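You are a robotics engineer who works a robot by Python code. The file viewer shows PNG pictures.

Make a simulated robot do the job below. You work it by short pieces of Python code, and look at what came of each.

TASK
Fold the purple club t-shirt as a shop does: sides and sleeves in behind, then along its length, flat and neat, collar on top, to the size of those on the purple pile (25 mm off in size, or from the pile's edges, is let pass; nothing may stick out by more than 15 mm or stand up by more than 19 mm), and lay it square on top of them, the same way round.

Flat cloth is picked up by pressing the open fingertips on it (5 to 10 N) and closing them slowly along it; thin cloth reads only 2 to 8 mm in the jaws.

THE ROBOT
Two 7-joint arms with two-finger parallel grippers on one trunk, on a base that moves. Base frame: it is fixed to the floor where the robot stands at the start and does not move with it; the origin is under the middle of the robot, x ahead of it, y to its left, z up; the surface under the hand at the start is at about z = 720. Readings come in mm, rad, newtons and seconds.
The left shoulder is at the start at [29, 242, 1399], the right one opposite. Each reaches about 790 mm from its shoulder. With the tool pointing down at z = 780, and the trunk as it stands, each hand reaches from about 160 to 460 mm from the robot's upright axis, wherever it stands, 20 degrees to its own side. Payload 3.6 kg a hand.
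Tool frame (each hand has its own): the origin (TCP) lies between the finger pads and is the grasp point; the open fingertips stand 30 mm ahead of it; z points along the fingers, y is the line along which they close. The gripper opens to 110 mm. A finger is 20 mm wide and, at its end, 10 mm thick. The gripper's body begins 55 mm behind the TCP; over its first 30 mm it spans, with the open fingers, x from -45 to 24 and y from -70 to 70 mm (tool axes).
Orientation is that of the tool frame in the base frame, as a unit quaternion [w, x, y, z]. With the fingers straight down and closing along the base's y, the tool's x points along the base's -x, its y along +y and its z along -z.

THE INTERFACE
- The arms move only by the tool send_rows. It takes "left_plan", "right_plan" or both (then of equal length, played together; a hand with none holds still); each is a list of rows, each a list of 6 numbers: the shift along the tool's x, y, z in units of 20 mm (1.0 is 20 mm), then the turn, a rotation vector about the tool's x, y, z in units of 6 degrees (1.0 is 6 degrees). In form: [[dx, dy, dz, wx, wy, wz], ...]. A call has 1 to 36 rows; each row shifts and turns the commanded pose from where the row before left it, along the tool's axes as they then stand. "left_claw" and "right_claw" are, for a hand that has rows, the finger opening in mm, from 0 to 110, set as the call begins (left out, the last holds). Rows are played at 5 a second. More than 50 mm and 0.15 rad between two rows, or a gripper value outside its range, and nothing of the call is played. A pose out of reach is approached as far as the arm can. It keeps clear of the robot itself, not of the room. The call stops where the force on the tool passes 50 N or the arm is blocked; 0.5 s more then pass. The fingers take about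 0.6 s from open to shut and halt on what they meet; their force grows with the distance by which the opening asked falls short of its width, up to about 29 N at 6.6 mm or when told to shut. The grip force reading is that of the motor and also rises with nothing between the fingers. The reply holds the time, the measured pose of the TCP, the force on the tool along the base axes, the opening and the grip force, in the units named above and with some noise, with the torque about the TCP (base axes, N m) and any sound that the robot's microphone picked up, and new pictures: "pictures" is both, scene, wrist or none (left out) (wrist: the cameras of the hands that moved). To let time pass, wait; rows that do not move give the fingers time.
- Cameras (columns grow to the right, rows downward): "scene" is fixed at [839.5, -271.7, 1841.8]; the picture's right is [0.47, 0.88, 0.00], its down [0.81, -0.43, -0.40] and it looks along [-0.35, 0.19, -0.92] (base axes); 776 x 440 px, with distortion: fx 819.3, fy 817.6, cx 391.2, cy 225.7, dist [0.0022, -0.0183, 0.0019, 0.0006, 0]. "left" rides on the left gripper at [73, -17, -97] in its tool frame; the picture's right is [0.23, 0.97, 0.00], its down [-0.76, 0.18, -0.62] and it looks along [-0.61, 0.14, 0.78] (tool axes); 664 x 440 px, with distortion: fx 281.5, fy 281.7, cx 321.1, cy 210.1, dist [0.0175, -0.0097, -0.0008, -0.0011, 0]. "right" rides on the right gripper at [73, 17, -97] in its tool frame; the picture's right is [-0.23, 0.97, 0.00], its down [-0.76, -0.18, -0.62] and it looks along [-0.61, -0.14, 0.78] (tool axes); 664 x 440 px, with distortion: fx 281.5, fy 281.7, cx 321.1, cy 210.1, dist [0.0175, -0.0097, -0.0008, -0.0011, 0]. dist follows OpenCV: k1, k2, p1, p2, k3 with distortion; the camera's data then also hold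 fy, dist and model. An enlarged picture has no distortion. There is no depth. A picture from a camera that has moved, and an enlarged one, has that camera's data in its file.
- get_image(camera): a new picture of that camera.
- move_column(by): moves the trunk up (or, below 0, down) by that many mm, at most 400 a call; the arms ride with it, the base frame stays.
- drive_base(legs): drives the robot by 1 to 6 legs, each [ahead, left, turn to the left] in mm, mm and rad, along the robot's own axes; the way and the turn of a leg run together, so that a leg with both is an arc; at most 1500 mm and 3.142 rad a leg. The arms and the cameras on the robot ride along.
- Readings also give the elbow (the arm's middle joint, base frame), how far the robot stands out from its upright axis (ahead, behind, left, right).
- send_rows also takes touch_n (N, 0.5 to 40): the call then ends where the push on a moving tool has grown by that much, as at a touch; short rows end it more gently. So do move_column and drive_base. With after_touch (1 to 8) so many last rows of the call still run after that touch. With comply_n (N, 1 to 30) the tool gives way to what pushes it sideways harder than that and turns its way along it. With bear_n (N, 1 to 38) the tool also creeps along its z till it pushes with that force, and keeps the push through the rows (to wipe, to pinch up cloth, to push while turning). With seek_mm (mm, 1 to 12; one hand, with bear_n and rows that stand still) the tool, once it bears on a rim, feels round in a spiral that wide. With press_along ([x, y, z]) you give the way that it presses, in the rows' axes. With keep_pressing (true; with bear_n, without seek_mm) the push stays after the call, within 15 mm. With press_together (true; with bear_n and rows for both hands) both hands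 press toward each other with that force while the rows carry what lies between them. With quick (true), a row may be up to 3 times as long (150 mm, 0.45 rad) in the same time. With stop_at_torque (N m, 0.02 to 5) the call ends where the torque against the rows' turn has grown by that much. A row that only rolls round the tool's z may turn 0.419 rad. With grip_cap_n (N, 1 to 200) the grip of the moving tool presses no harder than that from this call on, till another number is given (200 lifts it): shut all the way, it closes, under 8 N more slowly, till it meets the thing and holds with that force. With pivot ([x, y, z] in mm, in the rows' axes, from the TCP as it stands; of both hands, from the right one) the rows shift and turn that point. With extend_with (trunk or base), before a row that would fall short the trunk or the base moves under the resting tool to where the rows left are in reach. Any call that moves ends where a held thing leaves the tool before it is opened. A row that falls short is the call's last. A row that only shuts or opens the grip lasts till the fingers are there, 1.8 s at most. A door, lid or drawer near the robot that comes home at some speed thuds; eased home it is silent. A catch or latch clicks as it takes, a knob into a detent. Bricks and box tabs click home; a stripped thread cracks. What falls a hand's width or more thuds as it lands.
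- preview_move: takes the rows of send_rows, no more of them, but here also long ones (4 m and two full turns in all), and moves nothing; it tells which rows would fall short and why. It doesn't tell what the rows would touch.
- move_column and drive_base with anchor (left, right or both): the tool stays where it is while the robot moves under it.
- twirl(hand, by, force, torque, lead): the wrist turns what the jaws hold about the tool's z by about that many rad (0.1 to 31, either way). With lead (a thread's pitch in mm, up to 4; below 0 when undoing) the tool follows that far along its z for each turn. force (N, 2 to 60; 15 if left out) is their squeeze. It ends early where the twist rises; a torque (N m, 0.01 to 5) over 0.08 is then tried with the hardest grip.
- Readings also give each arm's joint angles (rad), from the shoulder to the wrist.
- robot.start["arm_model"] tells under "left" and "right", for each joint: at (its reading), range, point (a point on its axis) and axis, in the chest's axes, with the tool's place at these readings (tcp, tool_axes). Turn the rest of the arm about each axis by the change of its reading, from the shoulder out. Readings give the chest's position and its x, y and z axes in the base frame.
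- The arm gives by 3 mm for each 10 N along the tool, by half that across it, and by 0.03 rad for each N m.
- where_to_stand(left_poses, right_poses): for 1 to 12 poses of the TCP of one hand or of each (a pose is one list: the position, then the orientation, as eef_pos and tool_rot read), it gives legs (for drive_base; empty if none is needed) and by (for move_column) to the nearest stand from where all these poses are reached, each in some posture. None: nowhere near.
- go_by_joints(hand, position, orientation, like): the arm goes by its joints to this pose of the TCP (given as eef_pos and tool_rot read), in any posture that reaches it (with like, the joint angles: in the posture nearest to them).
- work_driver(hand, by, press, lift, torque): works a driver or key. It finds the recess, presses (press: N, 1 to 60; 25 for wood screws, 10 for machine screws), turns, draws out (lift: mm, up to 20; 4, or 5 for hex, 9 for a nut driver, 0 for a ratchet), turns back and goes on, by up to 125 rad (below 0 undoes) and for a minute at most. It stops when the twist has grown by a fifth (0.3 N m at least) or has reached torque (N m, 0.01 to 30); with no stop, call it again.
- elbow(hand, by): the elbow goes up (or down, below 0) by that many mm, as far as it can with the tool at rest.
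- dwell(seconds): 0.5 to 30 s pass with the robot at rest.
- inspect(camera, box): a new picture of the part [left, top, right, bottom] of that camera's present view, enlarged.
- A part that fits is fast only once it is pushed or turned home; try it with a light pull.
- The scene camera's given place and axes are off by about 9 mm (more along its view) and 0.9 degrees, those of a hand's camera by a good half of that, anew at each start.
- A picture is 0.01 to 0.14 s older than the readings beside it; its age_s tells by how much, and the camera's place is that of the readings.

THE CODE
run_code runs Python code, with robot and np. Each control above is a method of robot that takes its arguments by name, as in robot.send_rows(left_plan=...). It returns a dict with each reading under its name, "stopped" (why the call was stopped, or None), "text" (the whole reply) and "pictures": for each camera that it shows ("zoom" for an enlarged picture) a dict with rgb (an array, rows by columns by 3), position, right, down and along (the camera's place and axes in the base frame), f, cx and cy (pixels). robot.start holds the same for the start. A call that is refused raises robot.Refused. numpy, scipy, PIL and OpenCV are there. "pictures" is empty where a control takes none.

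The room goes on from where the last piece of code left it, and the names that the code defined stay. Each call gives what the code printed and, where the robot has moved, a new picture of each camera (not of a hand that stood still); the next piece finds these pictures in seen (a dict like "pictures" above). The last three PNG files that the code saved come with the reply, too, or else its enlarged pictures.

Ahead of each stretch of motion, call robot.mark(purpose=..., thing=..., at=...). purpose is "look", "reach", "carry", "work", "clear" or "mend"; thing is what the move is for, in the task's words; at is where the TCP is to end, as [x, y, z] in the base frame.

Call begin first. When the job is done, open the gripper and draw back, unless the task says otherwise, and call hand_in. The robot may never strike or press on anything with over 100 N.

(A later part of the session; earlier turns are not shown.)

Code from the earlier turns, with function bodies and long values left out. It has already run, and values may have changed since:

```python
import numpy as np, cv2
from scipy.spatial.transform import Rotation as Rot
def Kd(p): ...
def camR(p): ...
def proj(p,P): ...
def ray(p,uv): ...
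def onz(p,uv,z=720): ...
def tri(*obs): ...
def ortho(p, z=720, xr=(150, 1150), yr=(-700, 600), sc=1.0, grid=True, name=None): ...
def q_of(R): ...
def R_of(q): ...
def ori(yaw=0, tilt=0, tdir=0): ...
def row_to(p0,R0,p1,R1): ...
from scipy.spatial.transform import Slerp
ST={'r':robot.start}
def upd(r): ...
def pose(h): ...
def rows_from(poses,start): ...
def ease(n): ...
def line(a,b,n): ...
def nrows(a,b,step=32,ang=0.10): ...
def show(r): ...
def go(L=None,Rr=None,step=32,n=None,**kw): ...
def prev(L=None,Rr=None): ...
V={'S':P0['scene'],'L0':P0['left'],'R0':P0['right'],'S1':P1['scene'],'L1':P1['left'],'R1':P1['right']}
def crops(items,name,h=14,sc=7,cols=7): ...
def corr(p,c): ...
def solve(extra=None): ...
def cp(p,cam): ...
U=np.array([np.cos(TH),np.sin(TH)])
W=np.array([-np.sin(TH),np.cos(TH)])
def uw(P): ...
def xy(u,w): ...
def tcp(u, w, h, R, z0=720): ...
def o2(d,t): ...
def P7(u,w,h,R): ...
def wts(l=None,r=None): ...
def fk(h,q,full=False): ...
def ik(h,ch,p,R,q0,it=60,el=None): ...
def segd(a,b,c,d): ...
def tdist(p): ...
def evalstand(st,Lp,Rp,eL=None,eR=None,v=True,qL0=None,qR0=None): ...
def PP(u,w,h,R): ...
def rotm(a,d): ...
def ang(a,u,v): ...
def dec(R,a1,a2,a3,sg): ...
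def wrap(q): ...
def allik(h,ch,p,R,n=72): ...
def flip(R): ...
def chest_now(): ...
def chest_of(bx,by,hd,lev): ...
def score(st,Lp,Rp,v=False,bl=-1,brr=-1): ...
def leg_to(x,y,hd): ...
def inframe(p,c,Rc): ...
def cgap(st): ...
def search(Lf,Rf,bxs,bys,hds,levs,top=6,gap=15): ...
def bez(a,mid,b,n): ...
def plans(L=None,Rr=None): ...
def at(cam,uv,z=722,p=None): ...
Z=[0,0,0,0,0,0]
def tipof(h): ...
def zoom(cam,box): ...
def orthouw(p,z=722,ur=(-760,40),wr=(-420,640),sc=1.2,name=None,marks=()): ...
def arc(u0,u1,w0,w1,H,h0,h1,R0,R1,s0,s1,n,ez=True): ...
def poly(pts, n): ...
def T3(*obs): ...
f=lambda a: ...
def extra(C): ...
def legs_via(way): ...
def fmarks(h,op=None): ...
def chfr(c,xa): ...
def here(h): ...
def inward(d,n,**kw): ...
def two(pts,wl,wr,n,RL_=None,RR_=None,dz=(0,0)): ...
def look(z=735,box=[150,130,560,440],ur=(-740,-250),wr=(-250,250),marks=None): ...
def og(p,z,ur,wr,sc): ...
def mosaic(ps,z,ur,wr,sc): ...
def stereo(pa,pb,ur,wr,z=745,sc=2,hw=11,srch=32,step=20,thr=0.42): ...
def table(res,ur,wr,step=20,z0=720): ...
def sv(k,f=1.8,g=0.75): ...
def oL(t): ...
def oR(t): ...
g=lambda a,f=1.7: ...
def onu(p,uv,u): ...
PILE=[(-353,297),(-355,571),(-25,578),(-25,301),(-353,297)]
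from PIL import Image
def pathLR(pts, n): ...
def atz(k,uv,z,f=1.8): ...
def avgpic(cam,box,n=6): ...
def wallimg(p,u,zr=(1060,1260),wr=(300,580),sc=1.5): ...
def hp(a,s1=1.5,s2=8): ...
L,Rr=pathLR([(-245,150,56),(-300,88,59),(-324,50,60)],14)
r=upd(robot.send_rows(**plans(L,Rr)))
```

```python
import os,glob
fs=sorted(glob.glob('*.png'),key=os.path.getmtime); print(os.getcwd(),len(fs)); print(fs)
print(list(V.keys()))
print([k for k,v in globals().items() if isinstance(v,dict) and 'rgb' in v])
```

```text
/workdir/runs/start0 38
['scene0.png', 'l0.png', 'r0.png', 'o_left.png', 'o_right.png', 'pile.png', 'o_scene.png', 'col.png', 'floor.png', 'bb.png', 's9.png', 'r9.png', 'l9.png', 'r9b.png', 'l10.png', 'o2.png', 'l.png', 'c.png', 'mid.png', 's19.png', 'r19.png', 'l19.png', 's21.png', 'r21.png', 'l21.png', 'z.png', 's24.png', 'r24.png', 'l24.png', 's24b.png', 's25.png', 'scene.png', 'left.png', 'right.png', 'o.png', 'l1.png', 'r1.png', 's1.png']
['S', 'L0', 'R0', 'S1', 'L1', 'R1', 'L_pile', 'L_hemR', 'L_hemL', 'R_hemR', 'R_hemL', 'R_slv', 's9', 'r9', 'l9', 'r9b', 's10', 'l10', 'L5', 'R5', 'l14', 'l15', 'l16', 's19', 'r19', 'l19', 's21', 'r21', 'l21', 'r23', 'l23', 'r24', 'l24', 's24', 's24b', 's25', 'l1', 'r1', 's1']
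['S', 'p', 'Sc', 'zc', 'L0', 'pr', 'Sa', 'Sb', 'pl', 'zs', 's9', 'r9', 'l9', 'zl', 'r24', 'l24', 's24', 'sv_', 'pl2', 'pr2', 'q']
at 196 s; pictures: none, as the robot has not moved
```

```python
ims=[]
for k in ['S','s9','s10','s19','s21','s24']:
    try: ims.append(orthouw(V[k],z=730,ur=(-760,40),wr=(-300,300),sc=0.8))
    except Exception as e: print(k,e)
Image.fromarray(np.vstack([np.hstack(ims[:3]),np.hstack(ims[3:6])])).save('o.png')
ims=[cv2.resize(V[k]['rgb'],(664,440)) for k in ['l14','l15','l16','l19']]
Image.fromarray(np.vstack([np.hstack(ims[:2]),np.hstack(ims[2:])])).save('o2.png')
```

```text
at 196 s; pictures: o.png, o2.png
```

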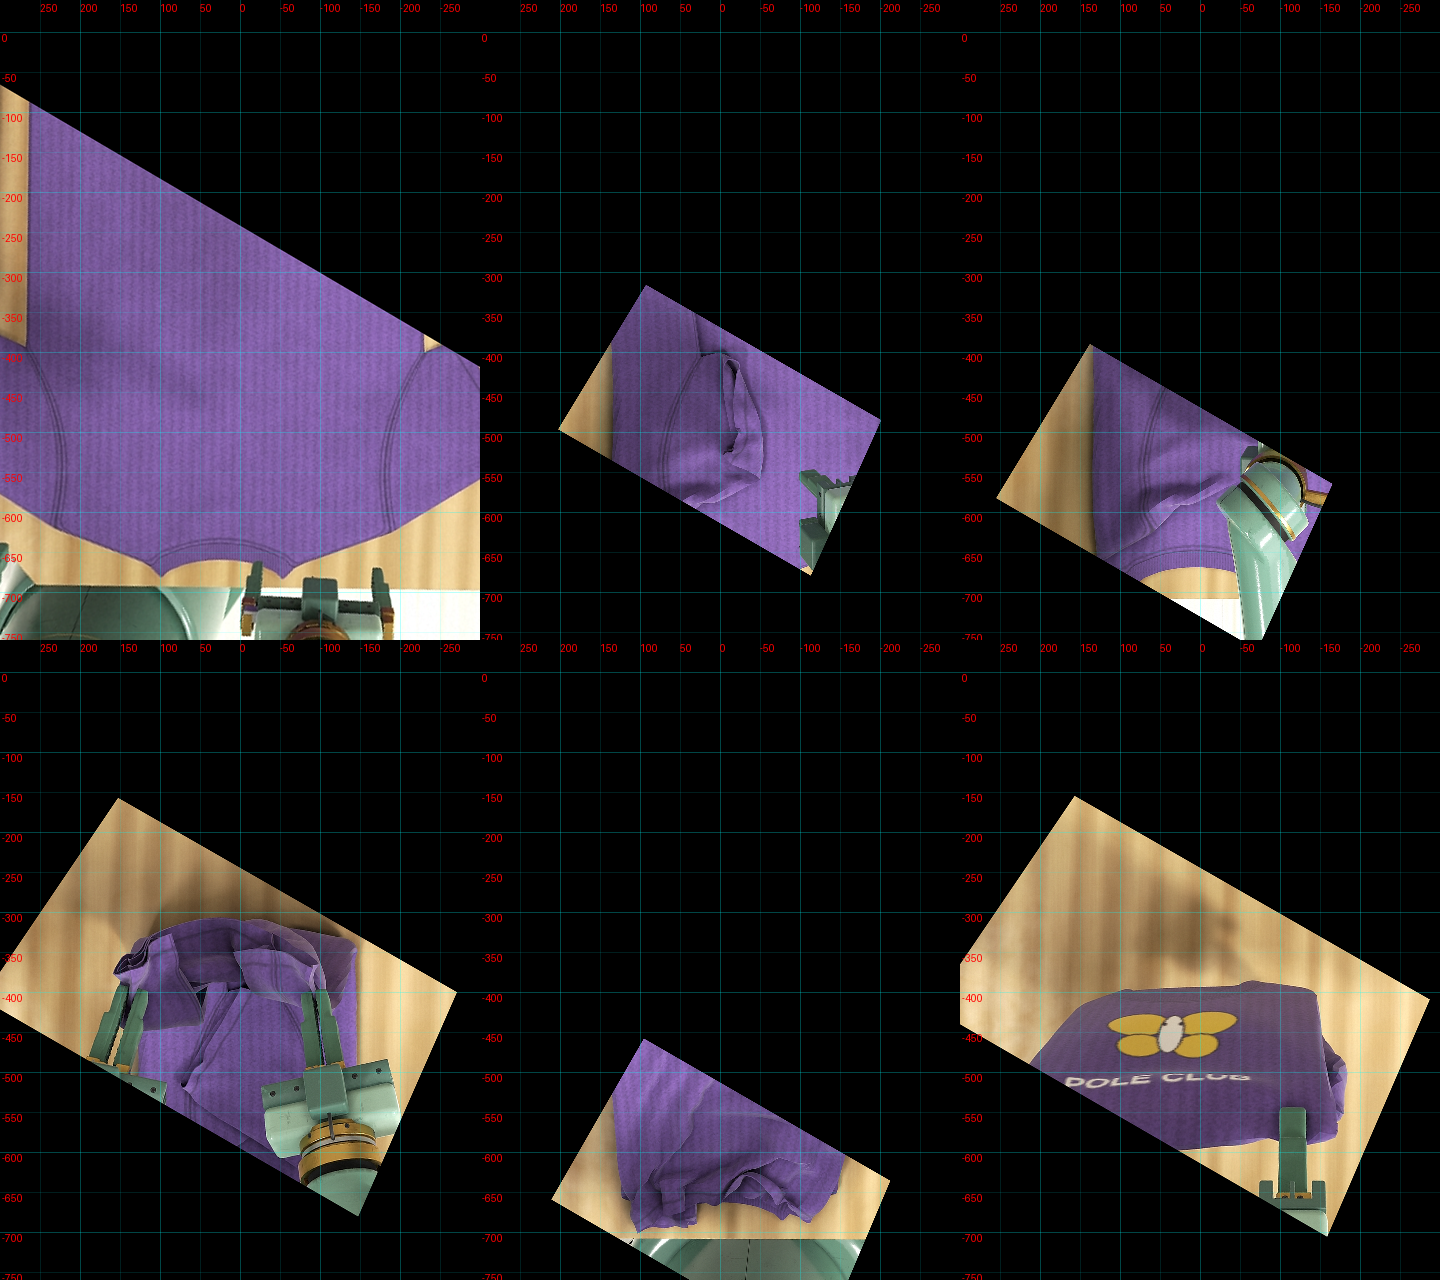

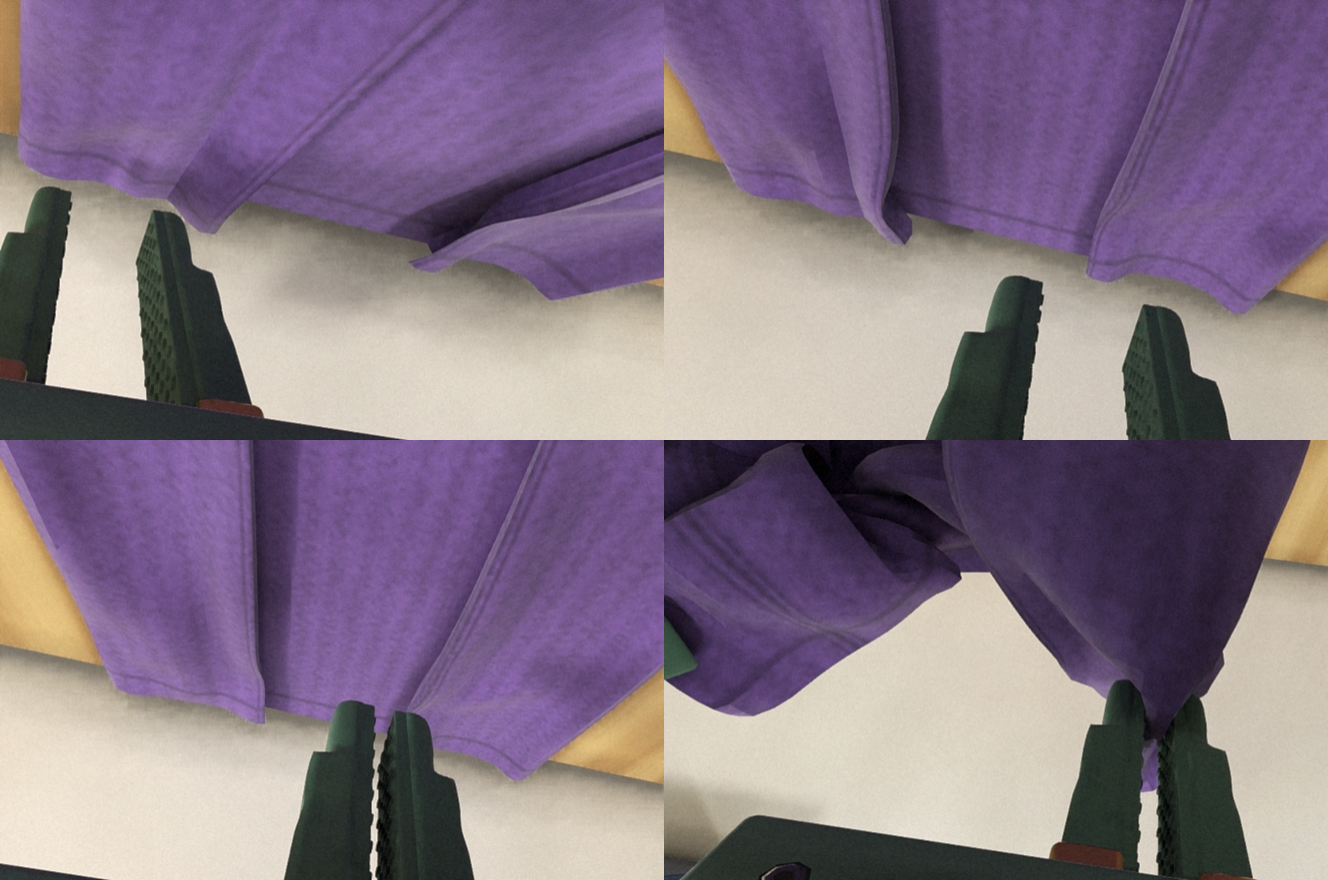

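```python
def Rz(d): return Rot.from_euler('z',d,degrees=True).as_matrix()
def oRy(d,t): return Rz(d)@oR(t)
def oLy(d,t): return Rz(d)@oL(t)
def lowq(R,op):
    yd=R[:,1]*(-1 if R[2,1]>0 else 1); return 30*R[:,2]+(op/2+10)*yd
def QQ(u,w,z,R,op=60): return (np.r_[xy(u,w),z]-lowq(R,op),R)
def qof(h,op=None):
    p,R=pose(h); op=ST['r'][h+'_opening'] if op is None else op; q=p+lowq(R,op); return np.r_[uw(q),q[2]].round(1)
print(qof('right'),qof('left'))
for d in (65,75,85):
  for u in (-150,-70):
    seq=[QQ(-350,260,830,oRy(25,62)),QQ(u-40,240,800,oRy(d,68)),QQ(u,270,762,oRy(d,68)),QQ(u,355,757,oRy(d,68))]
    print(d,u,robot.preview_move(right_plan=rows_from(seq,pose('right')))['text'])
```

```text
[-323.7  332.5  764.3] [-329.7  537.6  762.1]
65 -150 every row is in reach
65 -70 right hand would fall short: row 3, 4 (row 3: the arm is stretched; short by 46.0 mm and 0.0 rad; the last pose is in reach with the trunk moved by -100.0 mm; with extend_with the robot looks for a place from which the rows are in reach)
75 -150 every row is in reach
75 -70 right hand would fall short: row 2, 3, 4 (row 2: the arm is stretched; short by 12.0 mm and 0.035 rad; the last pose is in reach with the trunk moved by -150.0 mm; with extend_with the robot looks for a place from which the rows are in reach)
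85 -150 right hand would fall short: row 3, 4 (row 3: the arm is stretched; short by 32.0 mm and 0.0 rad; the last pose is in reach with the trunk moved by -100.0 mm; with extend_with the robot looks for a place from which the rows are in reach)
85 -70 right hand would fall short: row 2, 3, 4 (row 2: the arm is stretched; short by 29.0 mm and 0.122 rad; the last pose is in reach with the trunk moved by -200.0 mm; with extend_with the robot looks for a place from which the rows are in reach)
at 196 s; pictures: scene
```

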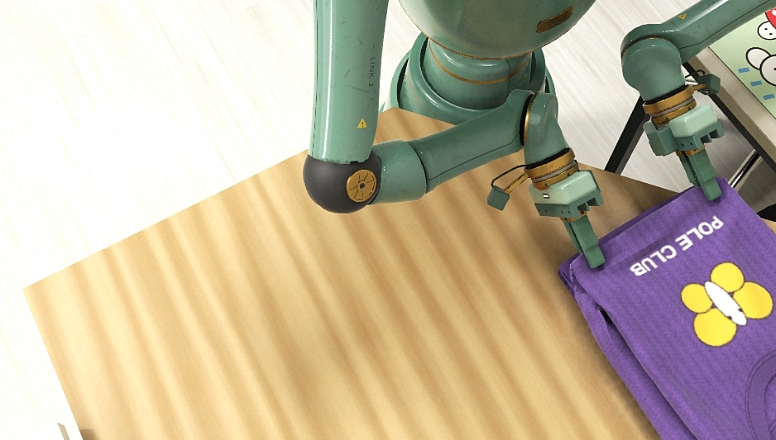

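```python
def ppoly(ps,n,rw=120):
    X=np.array([p for p,_ in ps],float); Rs=Rot.from_matrix([R for _,R in ps])
    d=np.linalg.norm(np.diff(X,axis=0),axis=1); a=(Rs[:-1].inv()*Rs[1:]).magnitude()
    s=np.r_[0,np.cumsum(np.maximum(d,a*rw*2.2)+1e-6)]; s/=s[-1]; sl=Slerp(s,Rs)
    return [(np.array([np.interp(e,s,X[:,k]) for k in range(3)]),sl(min(e,1)).as_matrix()) for e in ease(n)]
p,R=pose('right')
RT=oRy(68,68)
pre=QQ(-158,245,778,RT)
back=(p-48*R[:,2],R)
robot.mark(purpose='clear',thing='folded purple club t-shirt (right corner)',at=[float(x) for x in back[0]])
r=upd(robot.send_rows(right_plan=[Z,Z]+rows_from(line(pose('right'),back,3),pose('right')),right_claw=24))
path=ppoly([pose('right'),QQ(-375,265,800,oRy(20,62)),QQ(-270,215,800,oRy(50,66)),QQ(-170,222,788,RT),pre],16)
pv=robot.preview_move(right_plan=rows_from(path,pose('right')))['text']; print(pv)
if pv.startswith('every'):
    robot.mark(purpose='mend',thing='right side of the purple club t-shirt, which sticks out',at=[float(x) for x in pre[0]])
    r=upd(robot.send_rows(right_plan=rows_from(path,pose('right')),right_claw=60)); show(r); print(qof('right'))
```

```text
every row is in reach
t 201.4 stopped: None
left [562.  350.8 788.6] z [ 0.87  0.04 -0.5 ] y [0.5  0.02 0.87] F [0.6, 0.3, 0.8] open 6.7 grip 23.5 elbow [366.1, 618.9, 966.1] q [0.792, 0.511, -1.705, 1.918, 0.084, -1.766, 0.724]
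right [761.2  54.9 826.1] z [ 0.31  0.87 -0.38] y [-0.12 -0.36 -0.92] F [-0.2, 0.8, -0.3] open 60.2 grip 0.1 elbow [495.0, -137.2, 1099.9] q [1.424, 0.571, -2.299, 0.873, -2.257, -1.037, 2.667]
base [145.3, 238.0, 0.057] chest [196.5, 239.5, 1197.7] [0.9889, 0.0545, -0.1382] travel [-311.0, 452.0] out [650.0, 320.0, 430.0, 460.0]
["right joints allow a turn about the tool's z of: [0.349, -5.76]"]
[-157.8  244.5  777.6]
at 201 s; pictures: scene, right
```

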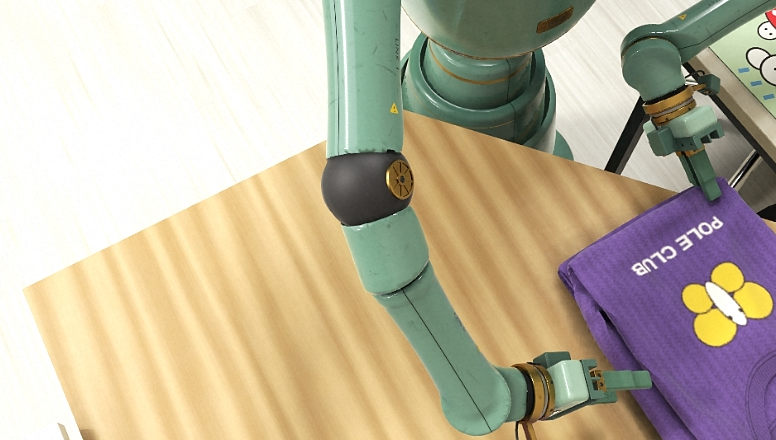

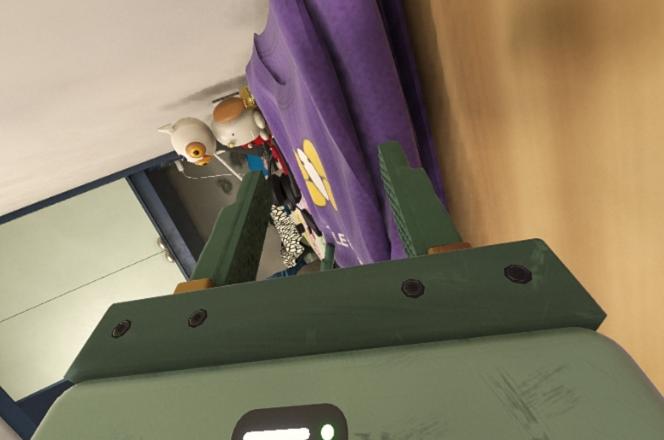

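```python
def upright(p,center,f=900,size=(1200,800),name=None):
    # re-project a picture to a level virtual camera looking at a point
    c=p['position']; a=np.array(center)-c; a/=np.linalg.norm(a); rt=np.cross(a,[0,0,1]); rt/=np.linalg.norm(rt); dn=np.cross(a,rt)
    X,Y=np.meshgrid(np.arange(size[0])-size[0]/2,np.arange(size[1])-size[1]/2)
    P=c+100*(a+X.reshape(-1,1)/f*rt+Y.reshape(-1,1)/f*dn)
    uv=proj(p,P).astype(np.float32); im=cv2.remap(np.asarray(p['rgb'],np.float32),uv[:,0].reshape(X.shape),uv[:,1].reshape(X.shape),cv2.INTER_CUBIC)
    im=(255*(np.clip(im,0,255)/255.)**0.8).astype(np.uint8)
    q=dict(rgb=im,position=c,right=rt,down=dn,along=a,f=f,cx=size[0]/2,cy=size[1]/2)
    if name: Image.fromarray(im).save(name)
    return q
def P3(u,w,z): return np.r_[xy(u,w),z]
def onw(p,uv,w):
    d=p['along']+(uv[0]-p['cx'])/p['f']*p['right']+(uv[1]-p['cy'])/p['f']*p['down']; c=p['position']
    w0=uw(c)[1]; dw=d[:2]@W; X=c+d*(w-w0)/dw; return np.r_[uw(X),X[2]].round(1).tolist()
zr=zoom('right',[130,0,560,285]); V['r2']=zr
ur=upright(zr,P3(-160,295,765),f=1100,size=(1300,700),name='r1.png')
print(uw(zr['position']),zr['position'][2])
V['s1']=zoom('scene',[526,240,776,440]); sv('s1',1.6)
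```

```text
[-128.08626885  112.82992178] 848.326273244739
at 201 s; pictures: r1.png, s1.png
```

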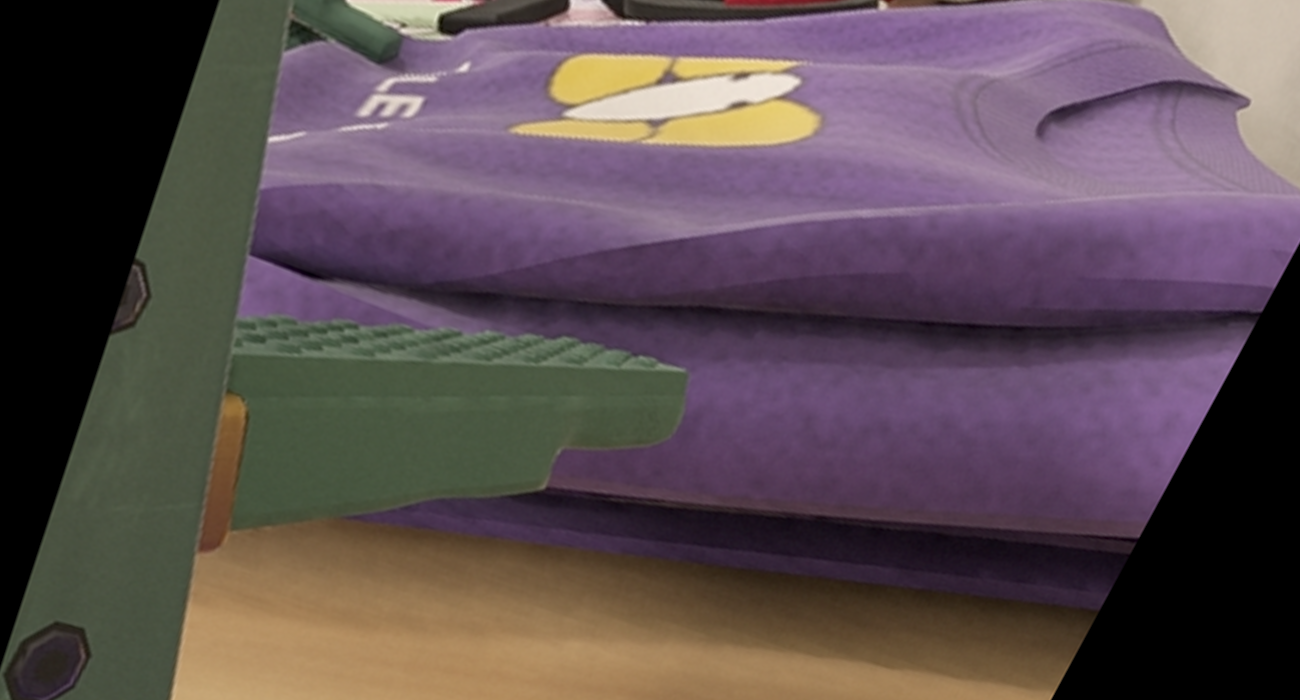

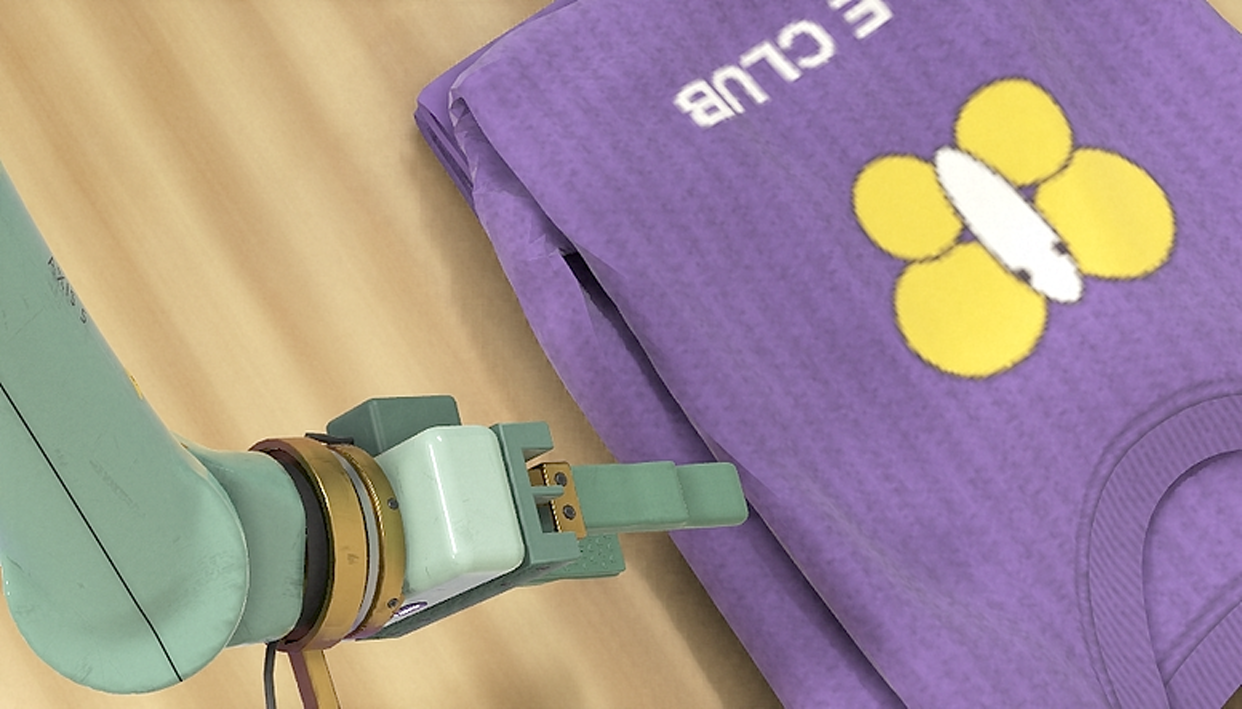

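```python
for nm,pts,w in [('collar top',[(300,183),(600,235),(800,215),(1000,203),(1250,197)],310),('collar bottom',[(300,270),(450,288),(600,302),(800,315),(1000,326),(1230,315)],303),('hem bottom',[(600,497),(800,515),(1100,540)],274),('pile bottom',[(450,540),(800,572),(1080,608)],297)]:
    print(nm,[onw(ur,p,w) for p in pts])
for z in (755,760,765,770): print(z,[np.round(uw(onz(ur,np.array(p,float),z)),1).tolist() for p in [(800,315),(800,365),(800,420),(800,470)]])
# finger outline in tool coordinates
p,R=pose('right')
def tool_on_x(pic,uv,x):
    d=pic['along']+(uv[0]-pic['cx'])/pic['f']*pic['right']+(uv[1]-pic['cy'])/pic['f']*pic['down']; c=R.T@(pic['position']-p); d=R.T@d
    return (c+d*(x-c[0])/d[0]).round(1).tolist()
print([tool_on_x(ur,q,10) for q in [(687,372),(682,420),(660,442),(560,450),(548,487),(430,502),(235,528),(235,352)]])
```

```text
collar top [[-233.0, 310.0, 789.0], [-172.4, 310.0, 781.6], [-134.5, 310.0, 787.7], [-99.4, 310.0, 791.8], [-58.5, 310.0, 794.9]]
collar bottom [[-231.8, 303.0, 773.3], [-200.9, 303.0, 771.5], [-171.1, 303.0, 770.6], [-133.2, 303.0, 770.6], [-97.5, 303.0, 771.0], [-59.8, 303.0, 775.9]]
hem bottom [[-165.2, 274.0, 745.7], [-130.4, 274.0, 745.8], [-81.8, 274.0, 746.4]]
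pile bottom [[-203.0, 297.0, 717.0], [-130.0, 297.0, 717.9], [-76.4, 297.0, 716.2]]
755 [[[-134.3, 341.3]], [[-132.9, 314.8]], [[-131.8, 291.2]], [[-130.9, 273.3]]]
760 [[[-133.9, 329.0]], [[-132.7, 304.0]], [[-131.6, 281.6]], [[-130.7, 264.7]]]
765 [[[-133.6, 316.8]], [[-132.4, 293.2]], [[-131.4, 272.1]], [[-130.6, 256.1]]]
770 [[[-133.3, 304.5]], [[-132.2, 282.4]], [[-131.2, 262.5]], [[-130.4, 247.5]]]
[[10.0, 31.5, 32.9], [10.0, 38.3, 34.4], [10.0, 41.1, 29.3], [10.0, 40.9, 5.5], [10.0, 45.2, 4.5], [10.0, 45.0, -15.8], [10.0, 44.8, -39.1], [10.0, 30.6, -42.0]]
at 201 s; pictures: none, as the robot has not moved
```

```python
path=ppoly([pose('right'),QQ(-158,278,766,RT),QQ(-157,293,760,RT),QQ(-156,308,758.5,RT)],7)
print(robot.preview_move(right_plan=rows_from(path,pose('right')))['text'])
r=upd(robot.send_rows(right_plan=rows_from(path,pose('right')),touch_n=3)); show(r); print(qof('right'))
def side(name='r1.png',c=(-160,300,765),f=900):
    zr=zoom('right',[130,0,560,285]); return upright(zr,P3(*c),f=f,size=(1300,700),name=name)
ur=side()
V['s1']=zoom('scene',[526,240,776,440]); sv('s1',1.6)
```

```text
every row is in reach
t 204.4 stopped: stopped in row 6 (right hand): the force on the tool changed by as much as was asked; the commanded pose now lies on the row's line, as far along as the tool got
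left [561.9 351.  788.5] z [ 0.87  0.04 -0.5 ] y [0.5  0.02 0.87] F [0.1, 0.4, 0.9] open 6.7 grip 23.4 elbow [366.1, 618.9, 966.1] q [0.792, 0.511, -1.705, 1.918, 0.084, -1.766, 0.724]
right [760.3 103.  808.8] z [ 0.31  0.88 -0.37] y [-0.13 -0.35 -0.93] F [-0.7, 1.0, -0.3] open 60.2 grip 0.0 elbow [501.0, -110.0, 1083.9] q [1.377, 0.478, -2.272, 0.846, -2.231, -0.962, 2.616]
base [145.3, 238.0, 0.057] chest [196.6, 239.7, 1197.7] [0.9889, 0.0547, -0.1383] travel [-311.0, 452.0] out [660.0, 320.0, 430.0, 440.0]
["right joints allow a turn about the tool's z of: [0.349, -5.76]", "stopped in row 6 (right hand): the force on the tool changed by as much as was asked; the commanded pose now lies on the row's line, as far along as the tool got"]
[-156.9  293.1  760.4]
at 204 s; pictures: scene, right, r1.png, s1.png
```

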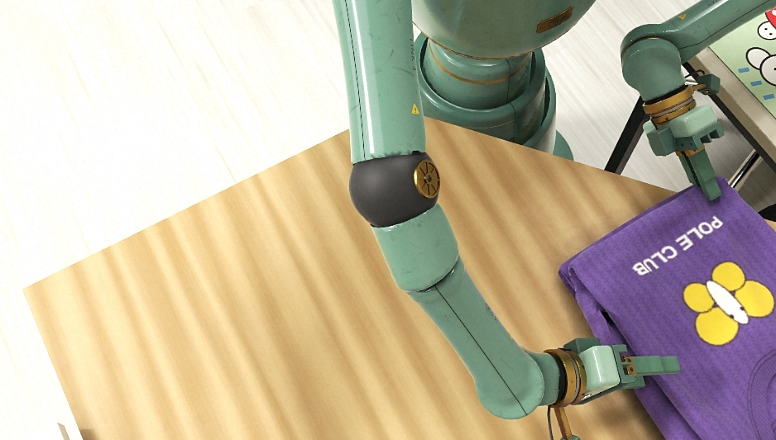

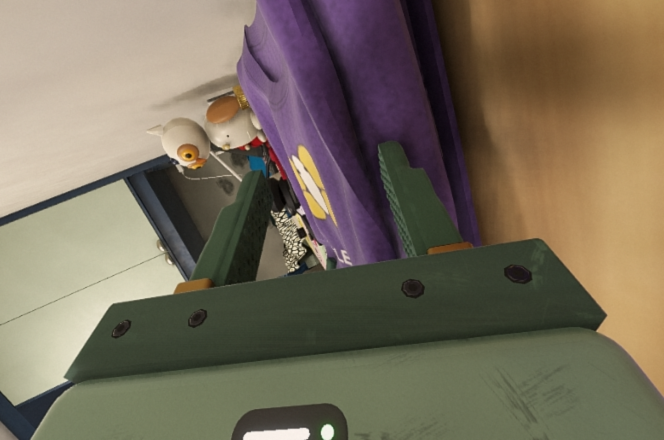

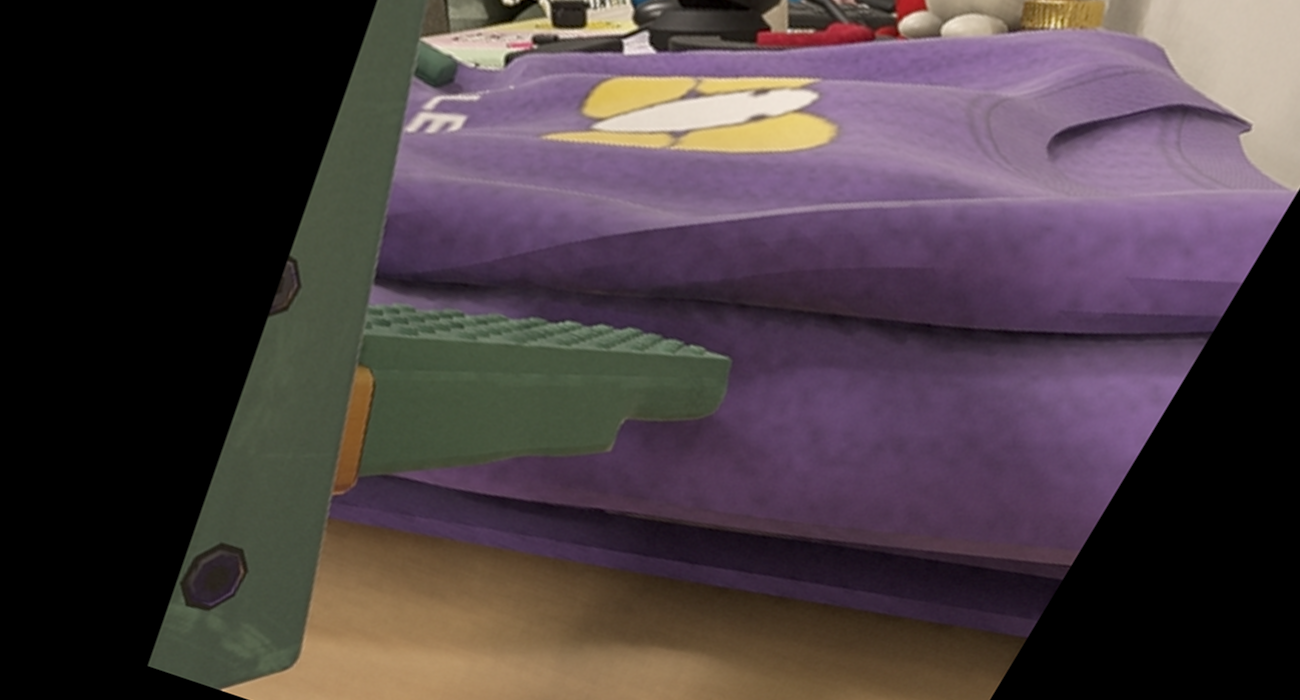

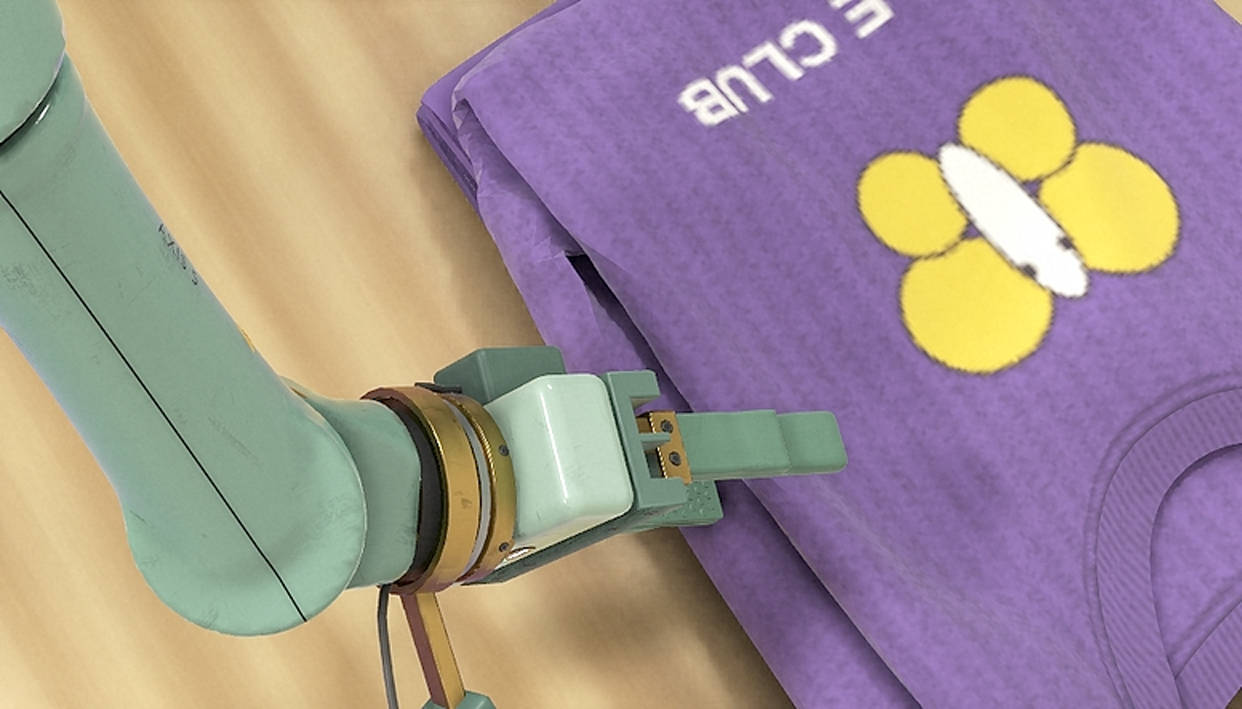

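```python
s0=cp(robot.start['pictures']['scene'],'scene') if 'scene' in robot.start['pictures'] else V['S']
sn=cp(robot.get_image(camera='scene')['pictures']['scene'],'scene')
sp=np.array(Image.open('scene.png'))
a=cv2.resize(sp[240:320,545:625],None,fx=8,fy=8,interpolation=cv2.INTER_CUBIC); b=cv2.resize(sn['rgb'][240:320,545:625],None,fx=8,fy=8,interpolation=cv2.INTER_CUBIC)
Image.fromarray(np.hstack([a,b])).save('o.png')
def edge(im,row,c0,c1):
    g=im[row,c0:c1].astype(float); k=g[:,2]-g[:,1]; m=(k[:3].mean()+k[-3:].mean())/2; i=np.argmax(k>m); return round(c0+i-1+(m-k[i-1])/(k[i]-k[i-1]),2)
for row in (266,270,274,278,282,286): print(row,edge(sp,row,545,580),edge(sn['rgb'],row,545,580))
def edgev(im,col,r0,r1):
    g=im[r0:r1,col].astype(float); k=g[:,2]-g[:,1]; m=(k[:3].mean()+k[-3:].mean())/2; i=np.argmax(k>m); return round(r0+i-1+(m-k[i-1])/(k[i]-k[i-1]),2)
for col in (565,570,575): print(col,edgev(sp,col,245,272),edgev(sn['rgb'],col,245,272))
```

```text
266 558.5 559.76
270 558.04 558.73
274 558.1 558.6
278 560.21 560.12
282 562.73 562.64
286 565.32 565.8
565 260.32 261.14
570 257.02 257.23
575 253.8 254.35
at 204 s; pictures: o.png
```

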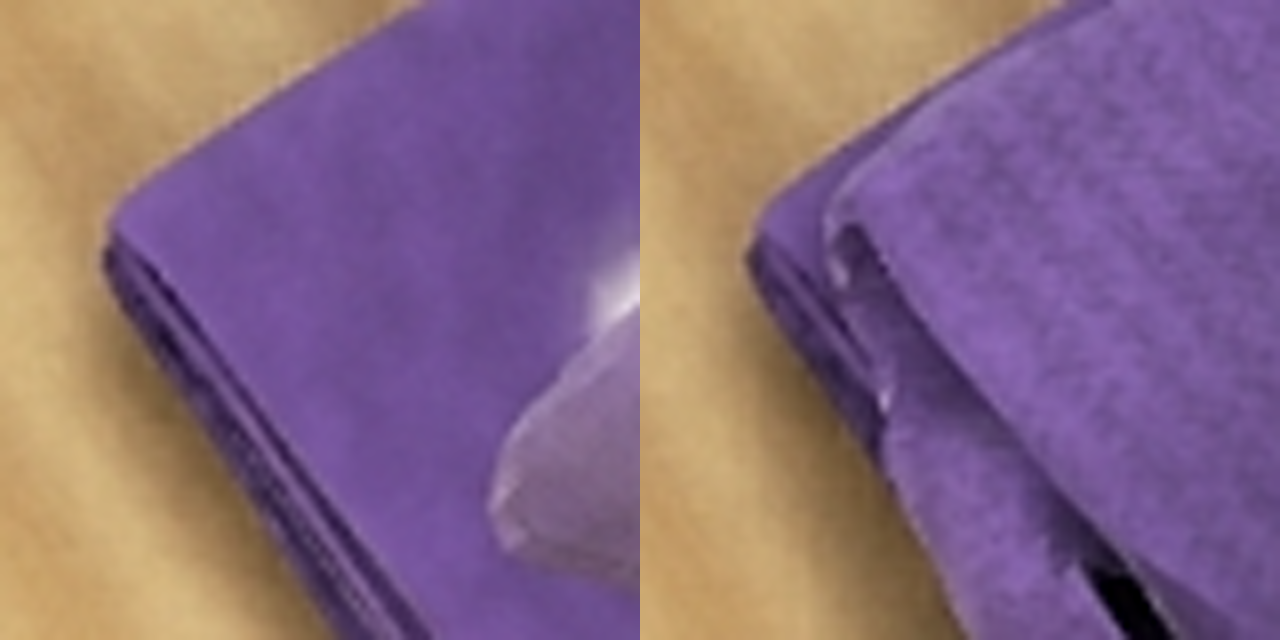

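```python
path=[QQ(-157,294,764,RT),QQ(-156.5,301,765.5,RT),QQ(-156,308,765.5,RT)]
r=upd(robot.send_rows(right_plan=rows_from(path,pose('right')),touch_n=2.5)); print(r['stopped'],qof('right'),r['right_wrist_force'])
if not r['stopped']:
    path=[QQ(-156,308,z,RT) for z in np.arange(764.5,755,-1.0)]
    r=upd(robot.send_rows(right_plan=rows_from(path,pose('right')),touch_n=1.5)); print(r['stopped'],qof('right'),r['right_wrist_force'])
ur=side()
V['s1']=zoom('scene',[526,240,776,440]); sv('s1',1.6)
```

```text
None [-155.9  307.   765.2] [-0.6, 1.3, 0.0]
stopped in row 4 (right hand): the force on the tool changed by as much as was asked; the commanded pose now lies on the row's line, as far along as the tool got [-155.5  307.6  764.2] [-1.2, 1.5, 1.4]
at 207 s; pictures: scene, right, r1.png, s1.png
```

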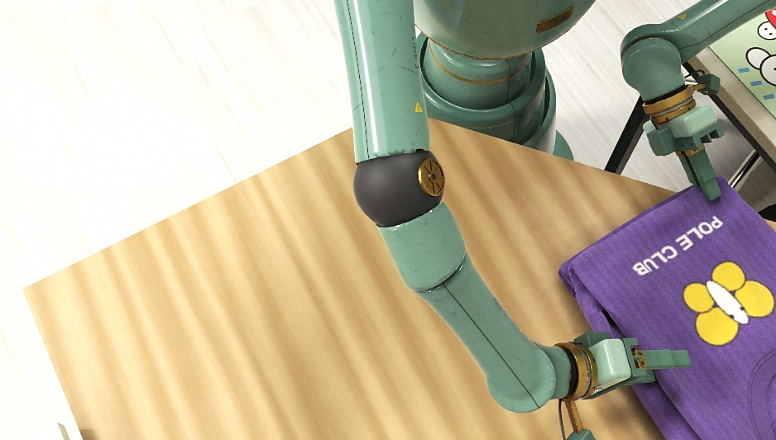

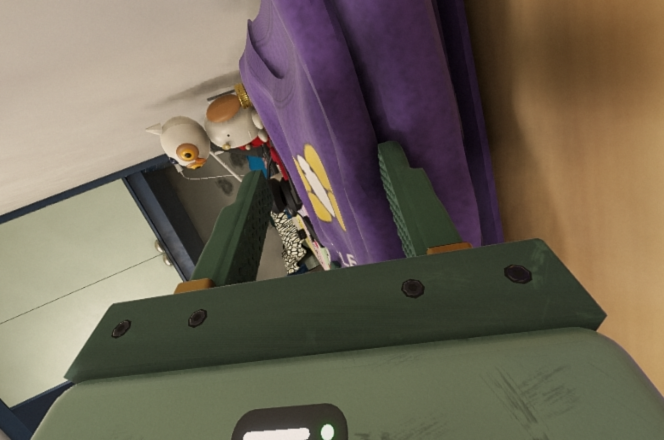

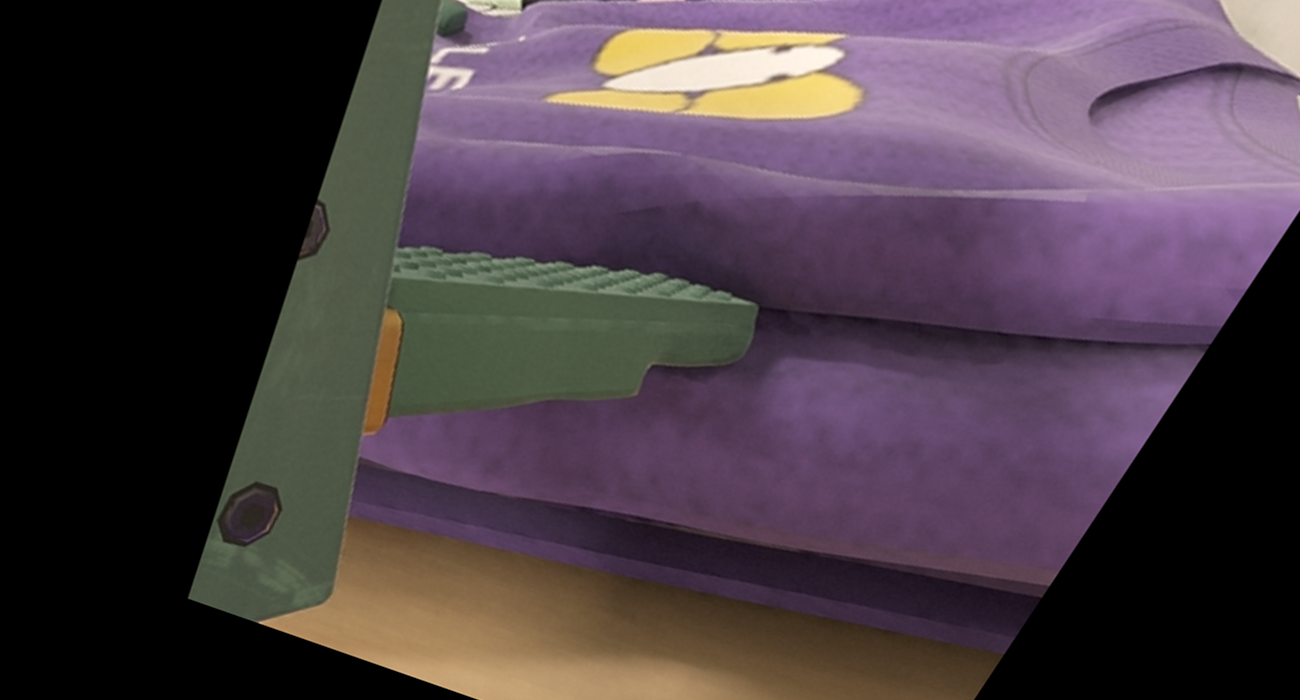

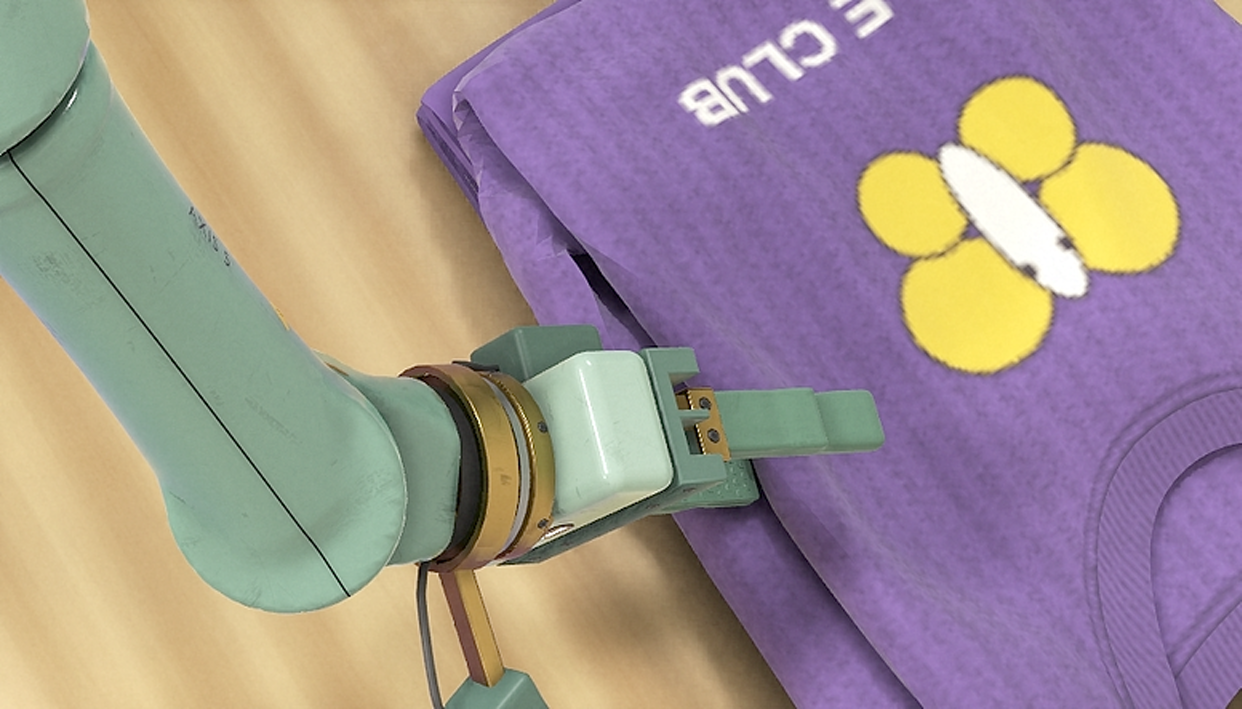

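```python
def rel(h,steps):
    R=pose(h)[1]; return [list(R.T@np.r_[du*U+dw*W,dz]/20)+[0,0,0] for du,dw,dz in steps]
r=upd(robot.send_rows(right_plan=rel('right',[(0,5,-0.3),(0,5,0),(0,5,0),(0,5,0),(0,5,0)]),touch_n=3.5)); print(r['stopped'],qof('right'),r['right_wrist_force'])
ur=side(c=(-160,315,768))
V['s1']=zoom('scene',[526,240,776,440]); sv('s1',1.6)
```

```text
None [-155.8  331.9  763.7] [-0.8, -0.6, 2.1]
at 209 s; pictures: scene, right, r1.png, s1.png
```

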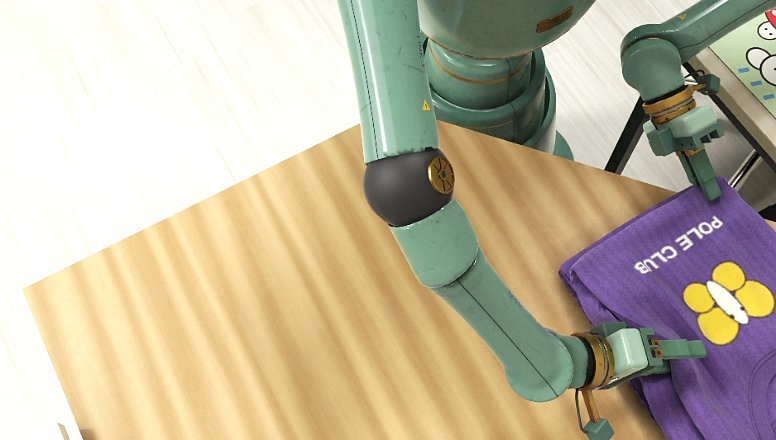

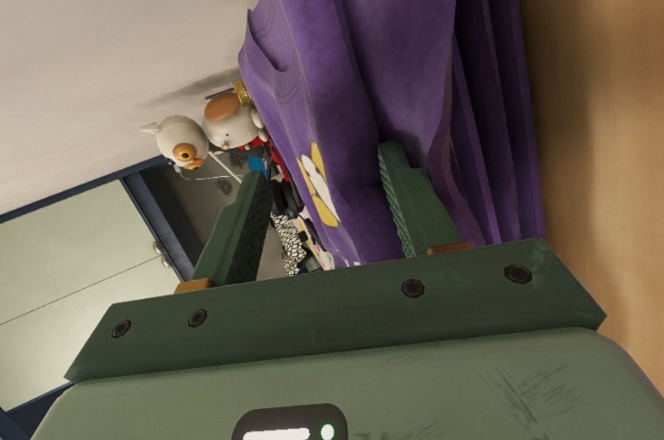

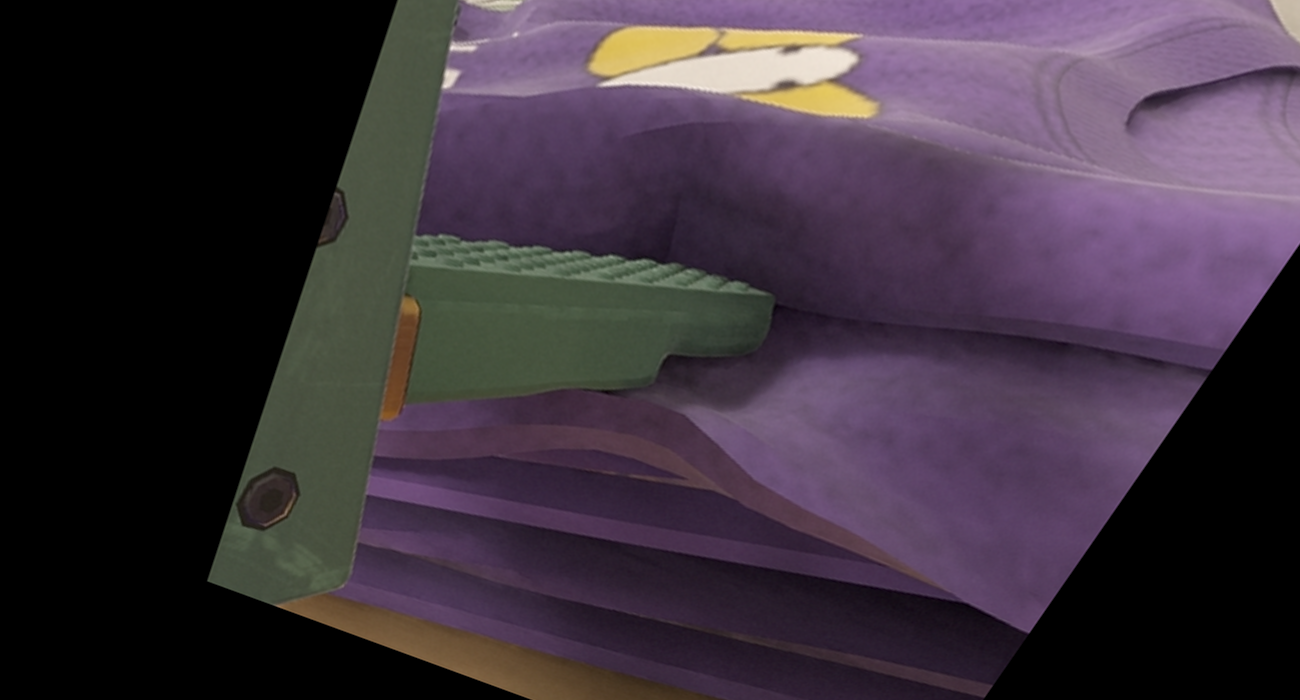

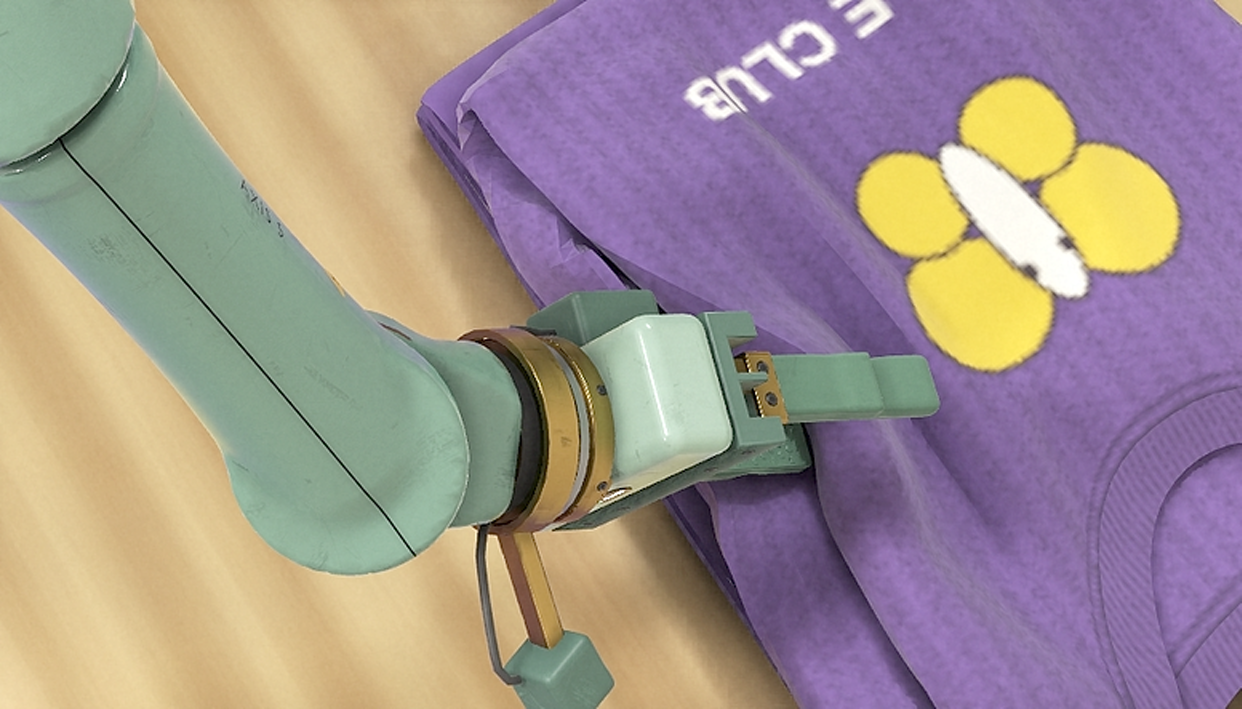

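```python
r=upd(robot.send_rows(right_plan=rel('right',[(0,0,3),(0,-2,4),(2,-10,4),(5,-18,5),(6,-18,5),(5,-12,3)]))); print(r['stopped'],qof('right'),r['right_wrist_force'])
ur=side(c=(-160,315,768))
V['s1']=zoom('scene',[526,240,776,440]); sv('s1',1.6)
V['l1']=zoom('left',[200,20,480,206]); sv('l1',1.6)
```

```text
None [-138.1  272.4  787.6] [-0.6, 1.4, -0.5]
at 210 s; pictures: scene, right, r1.png, s1.png, l1.png
```

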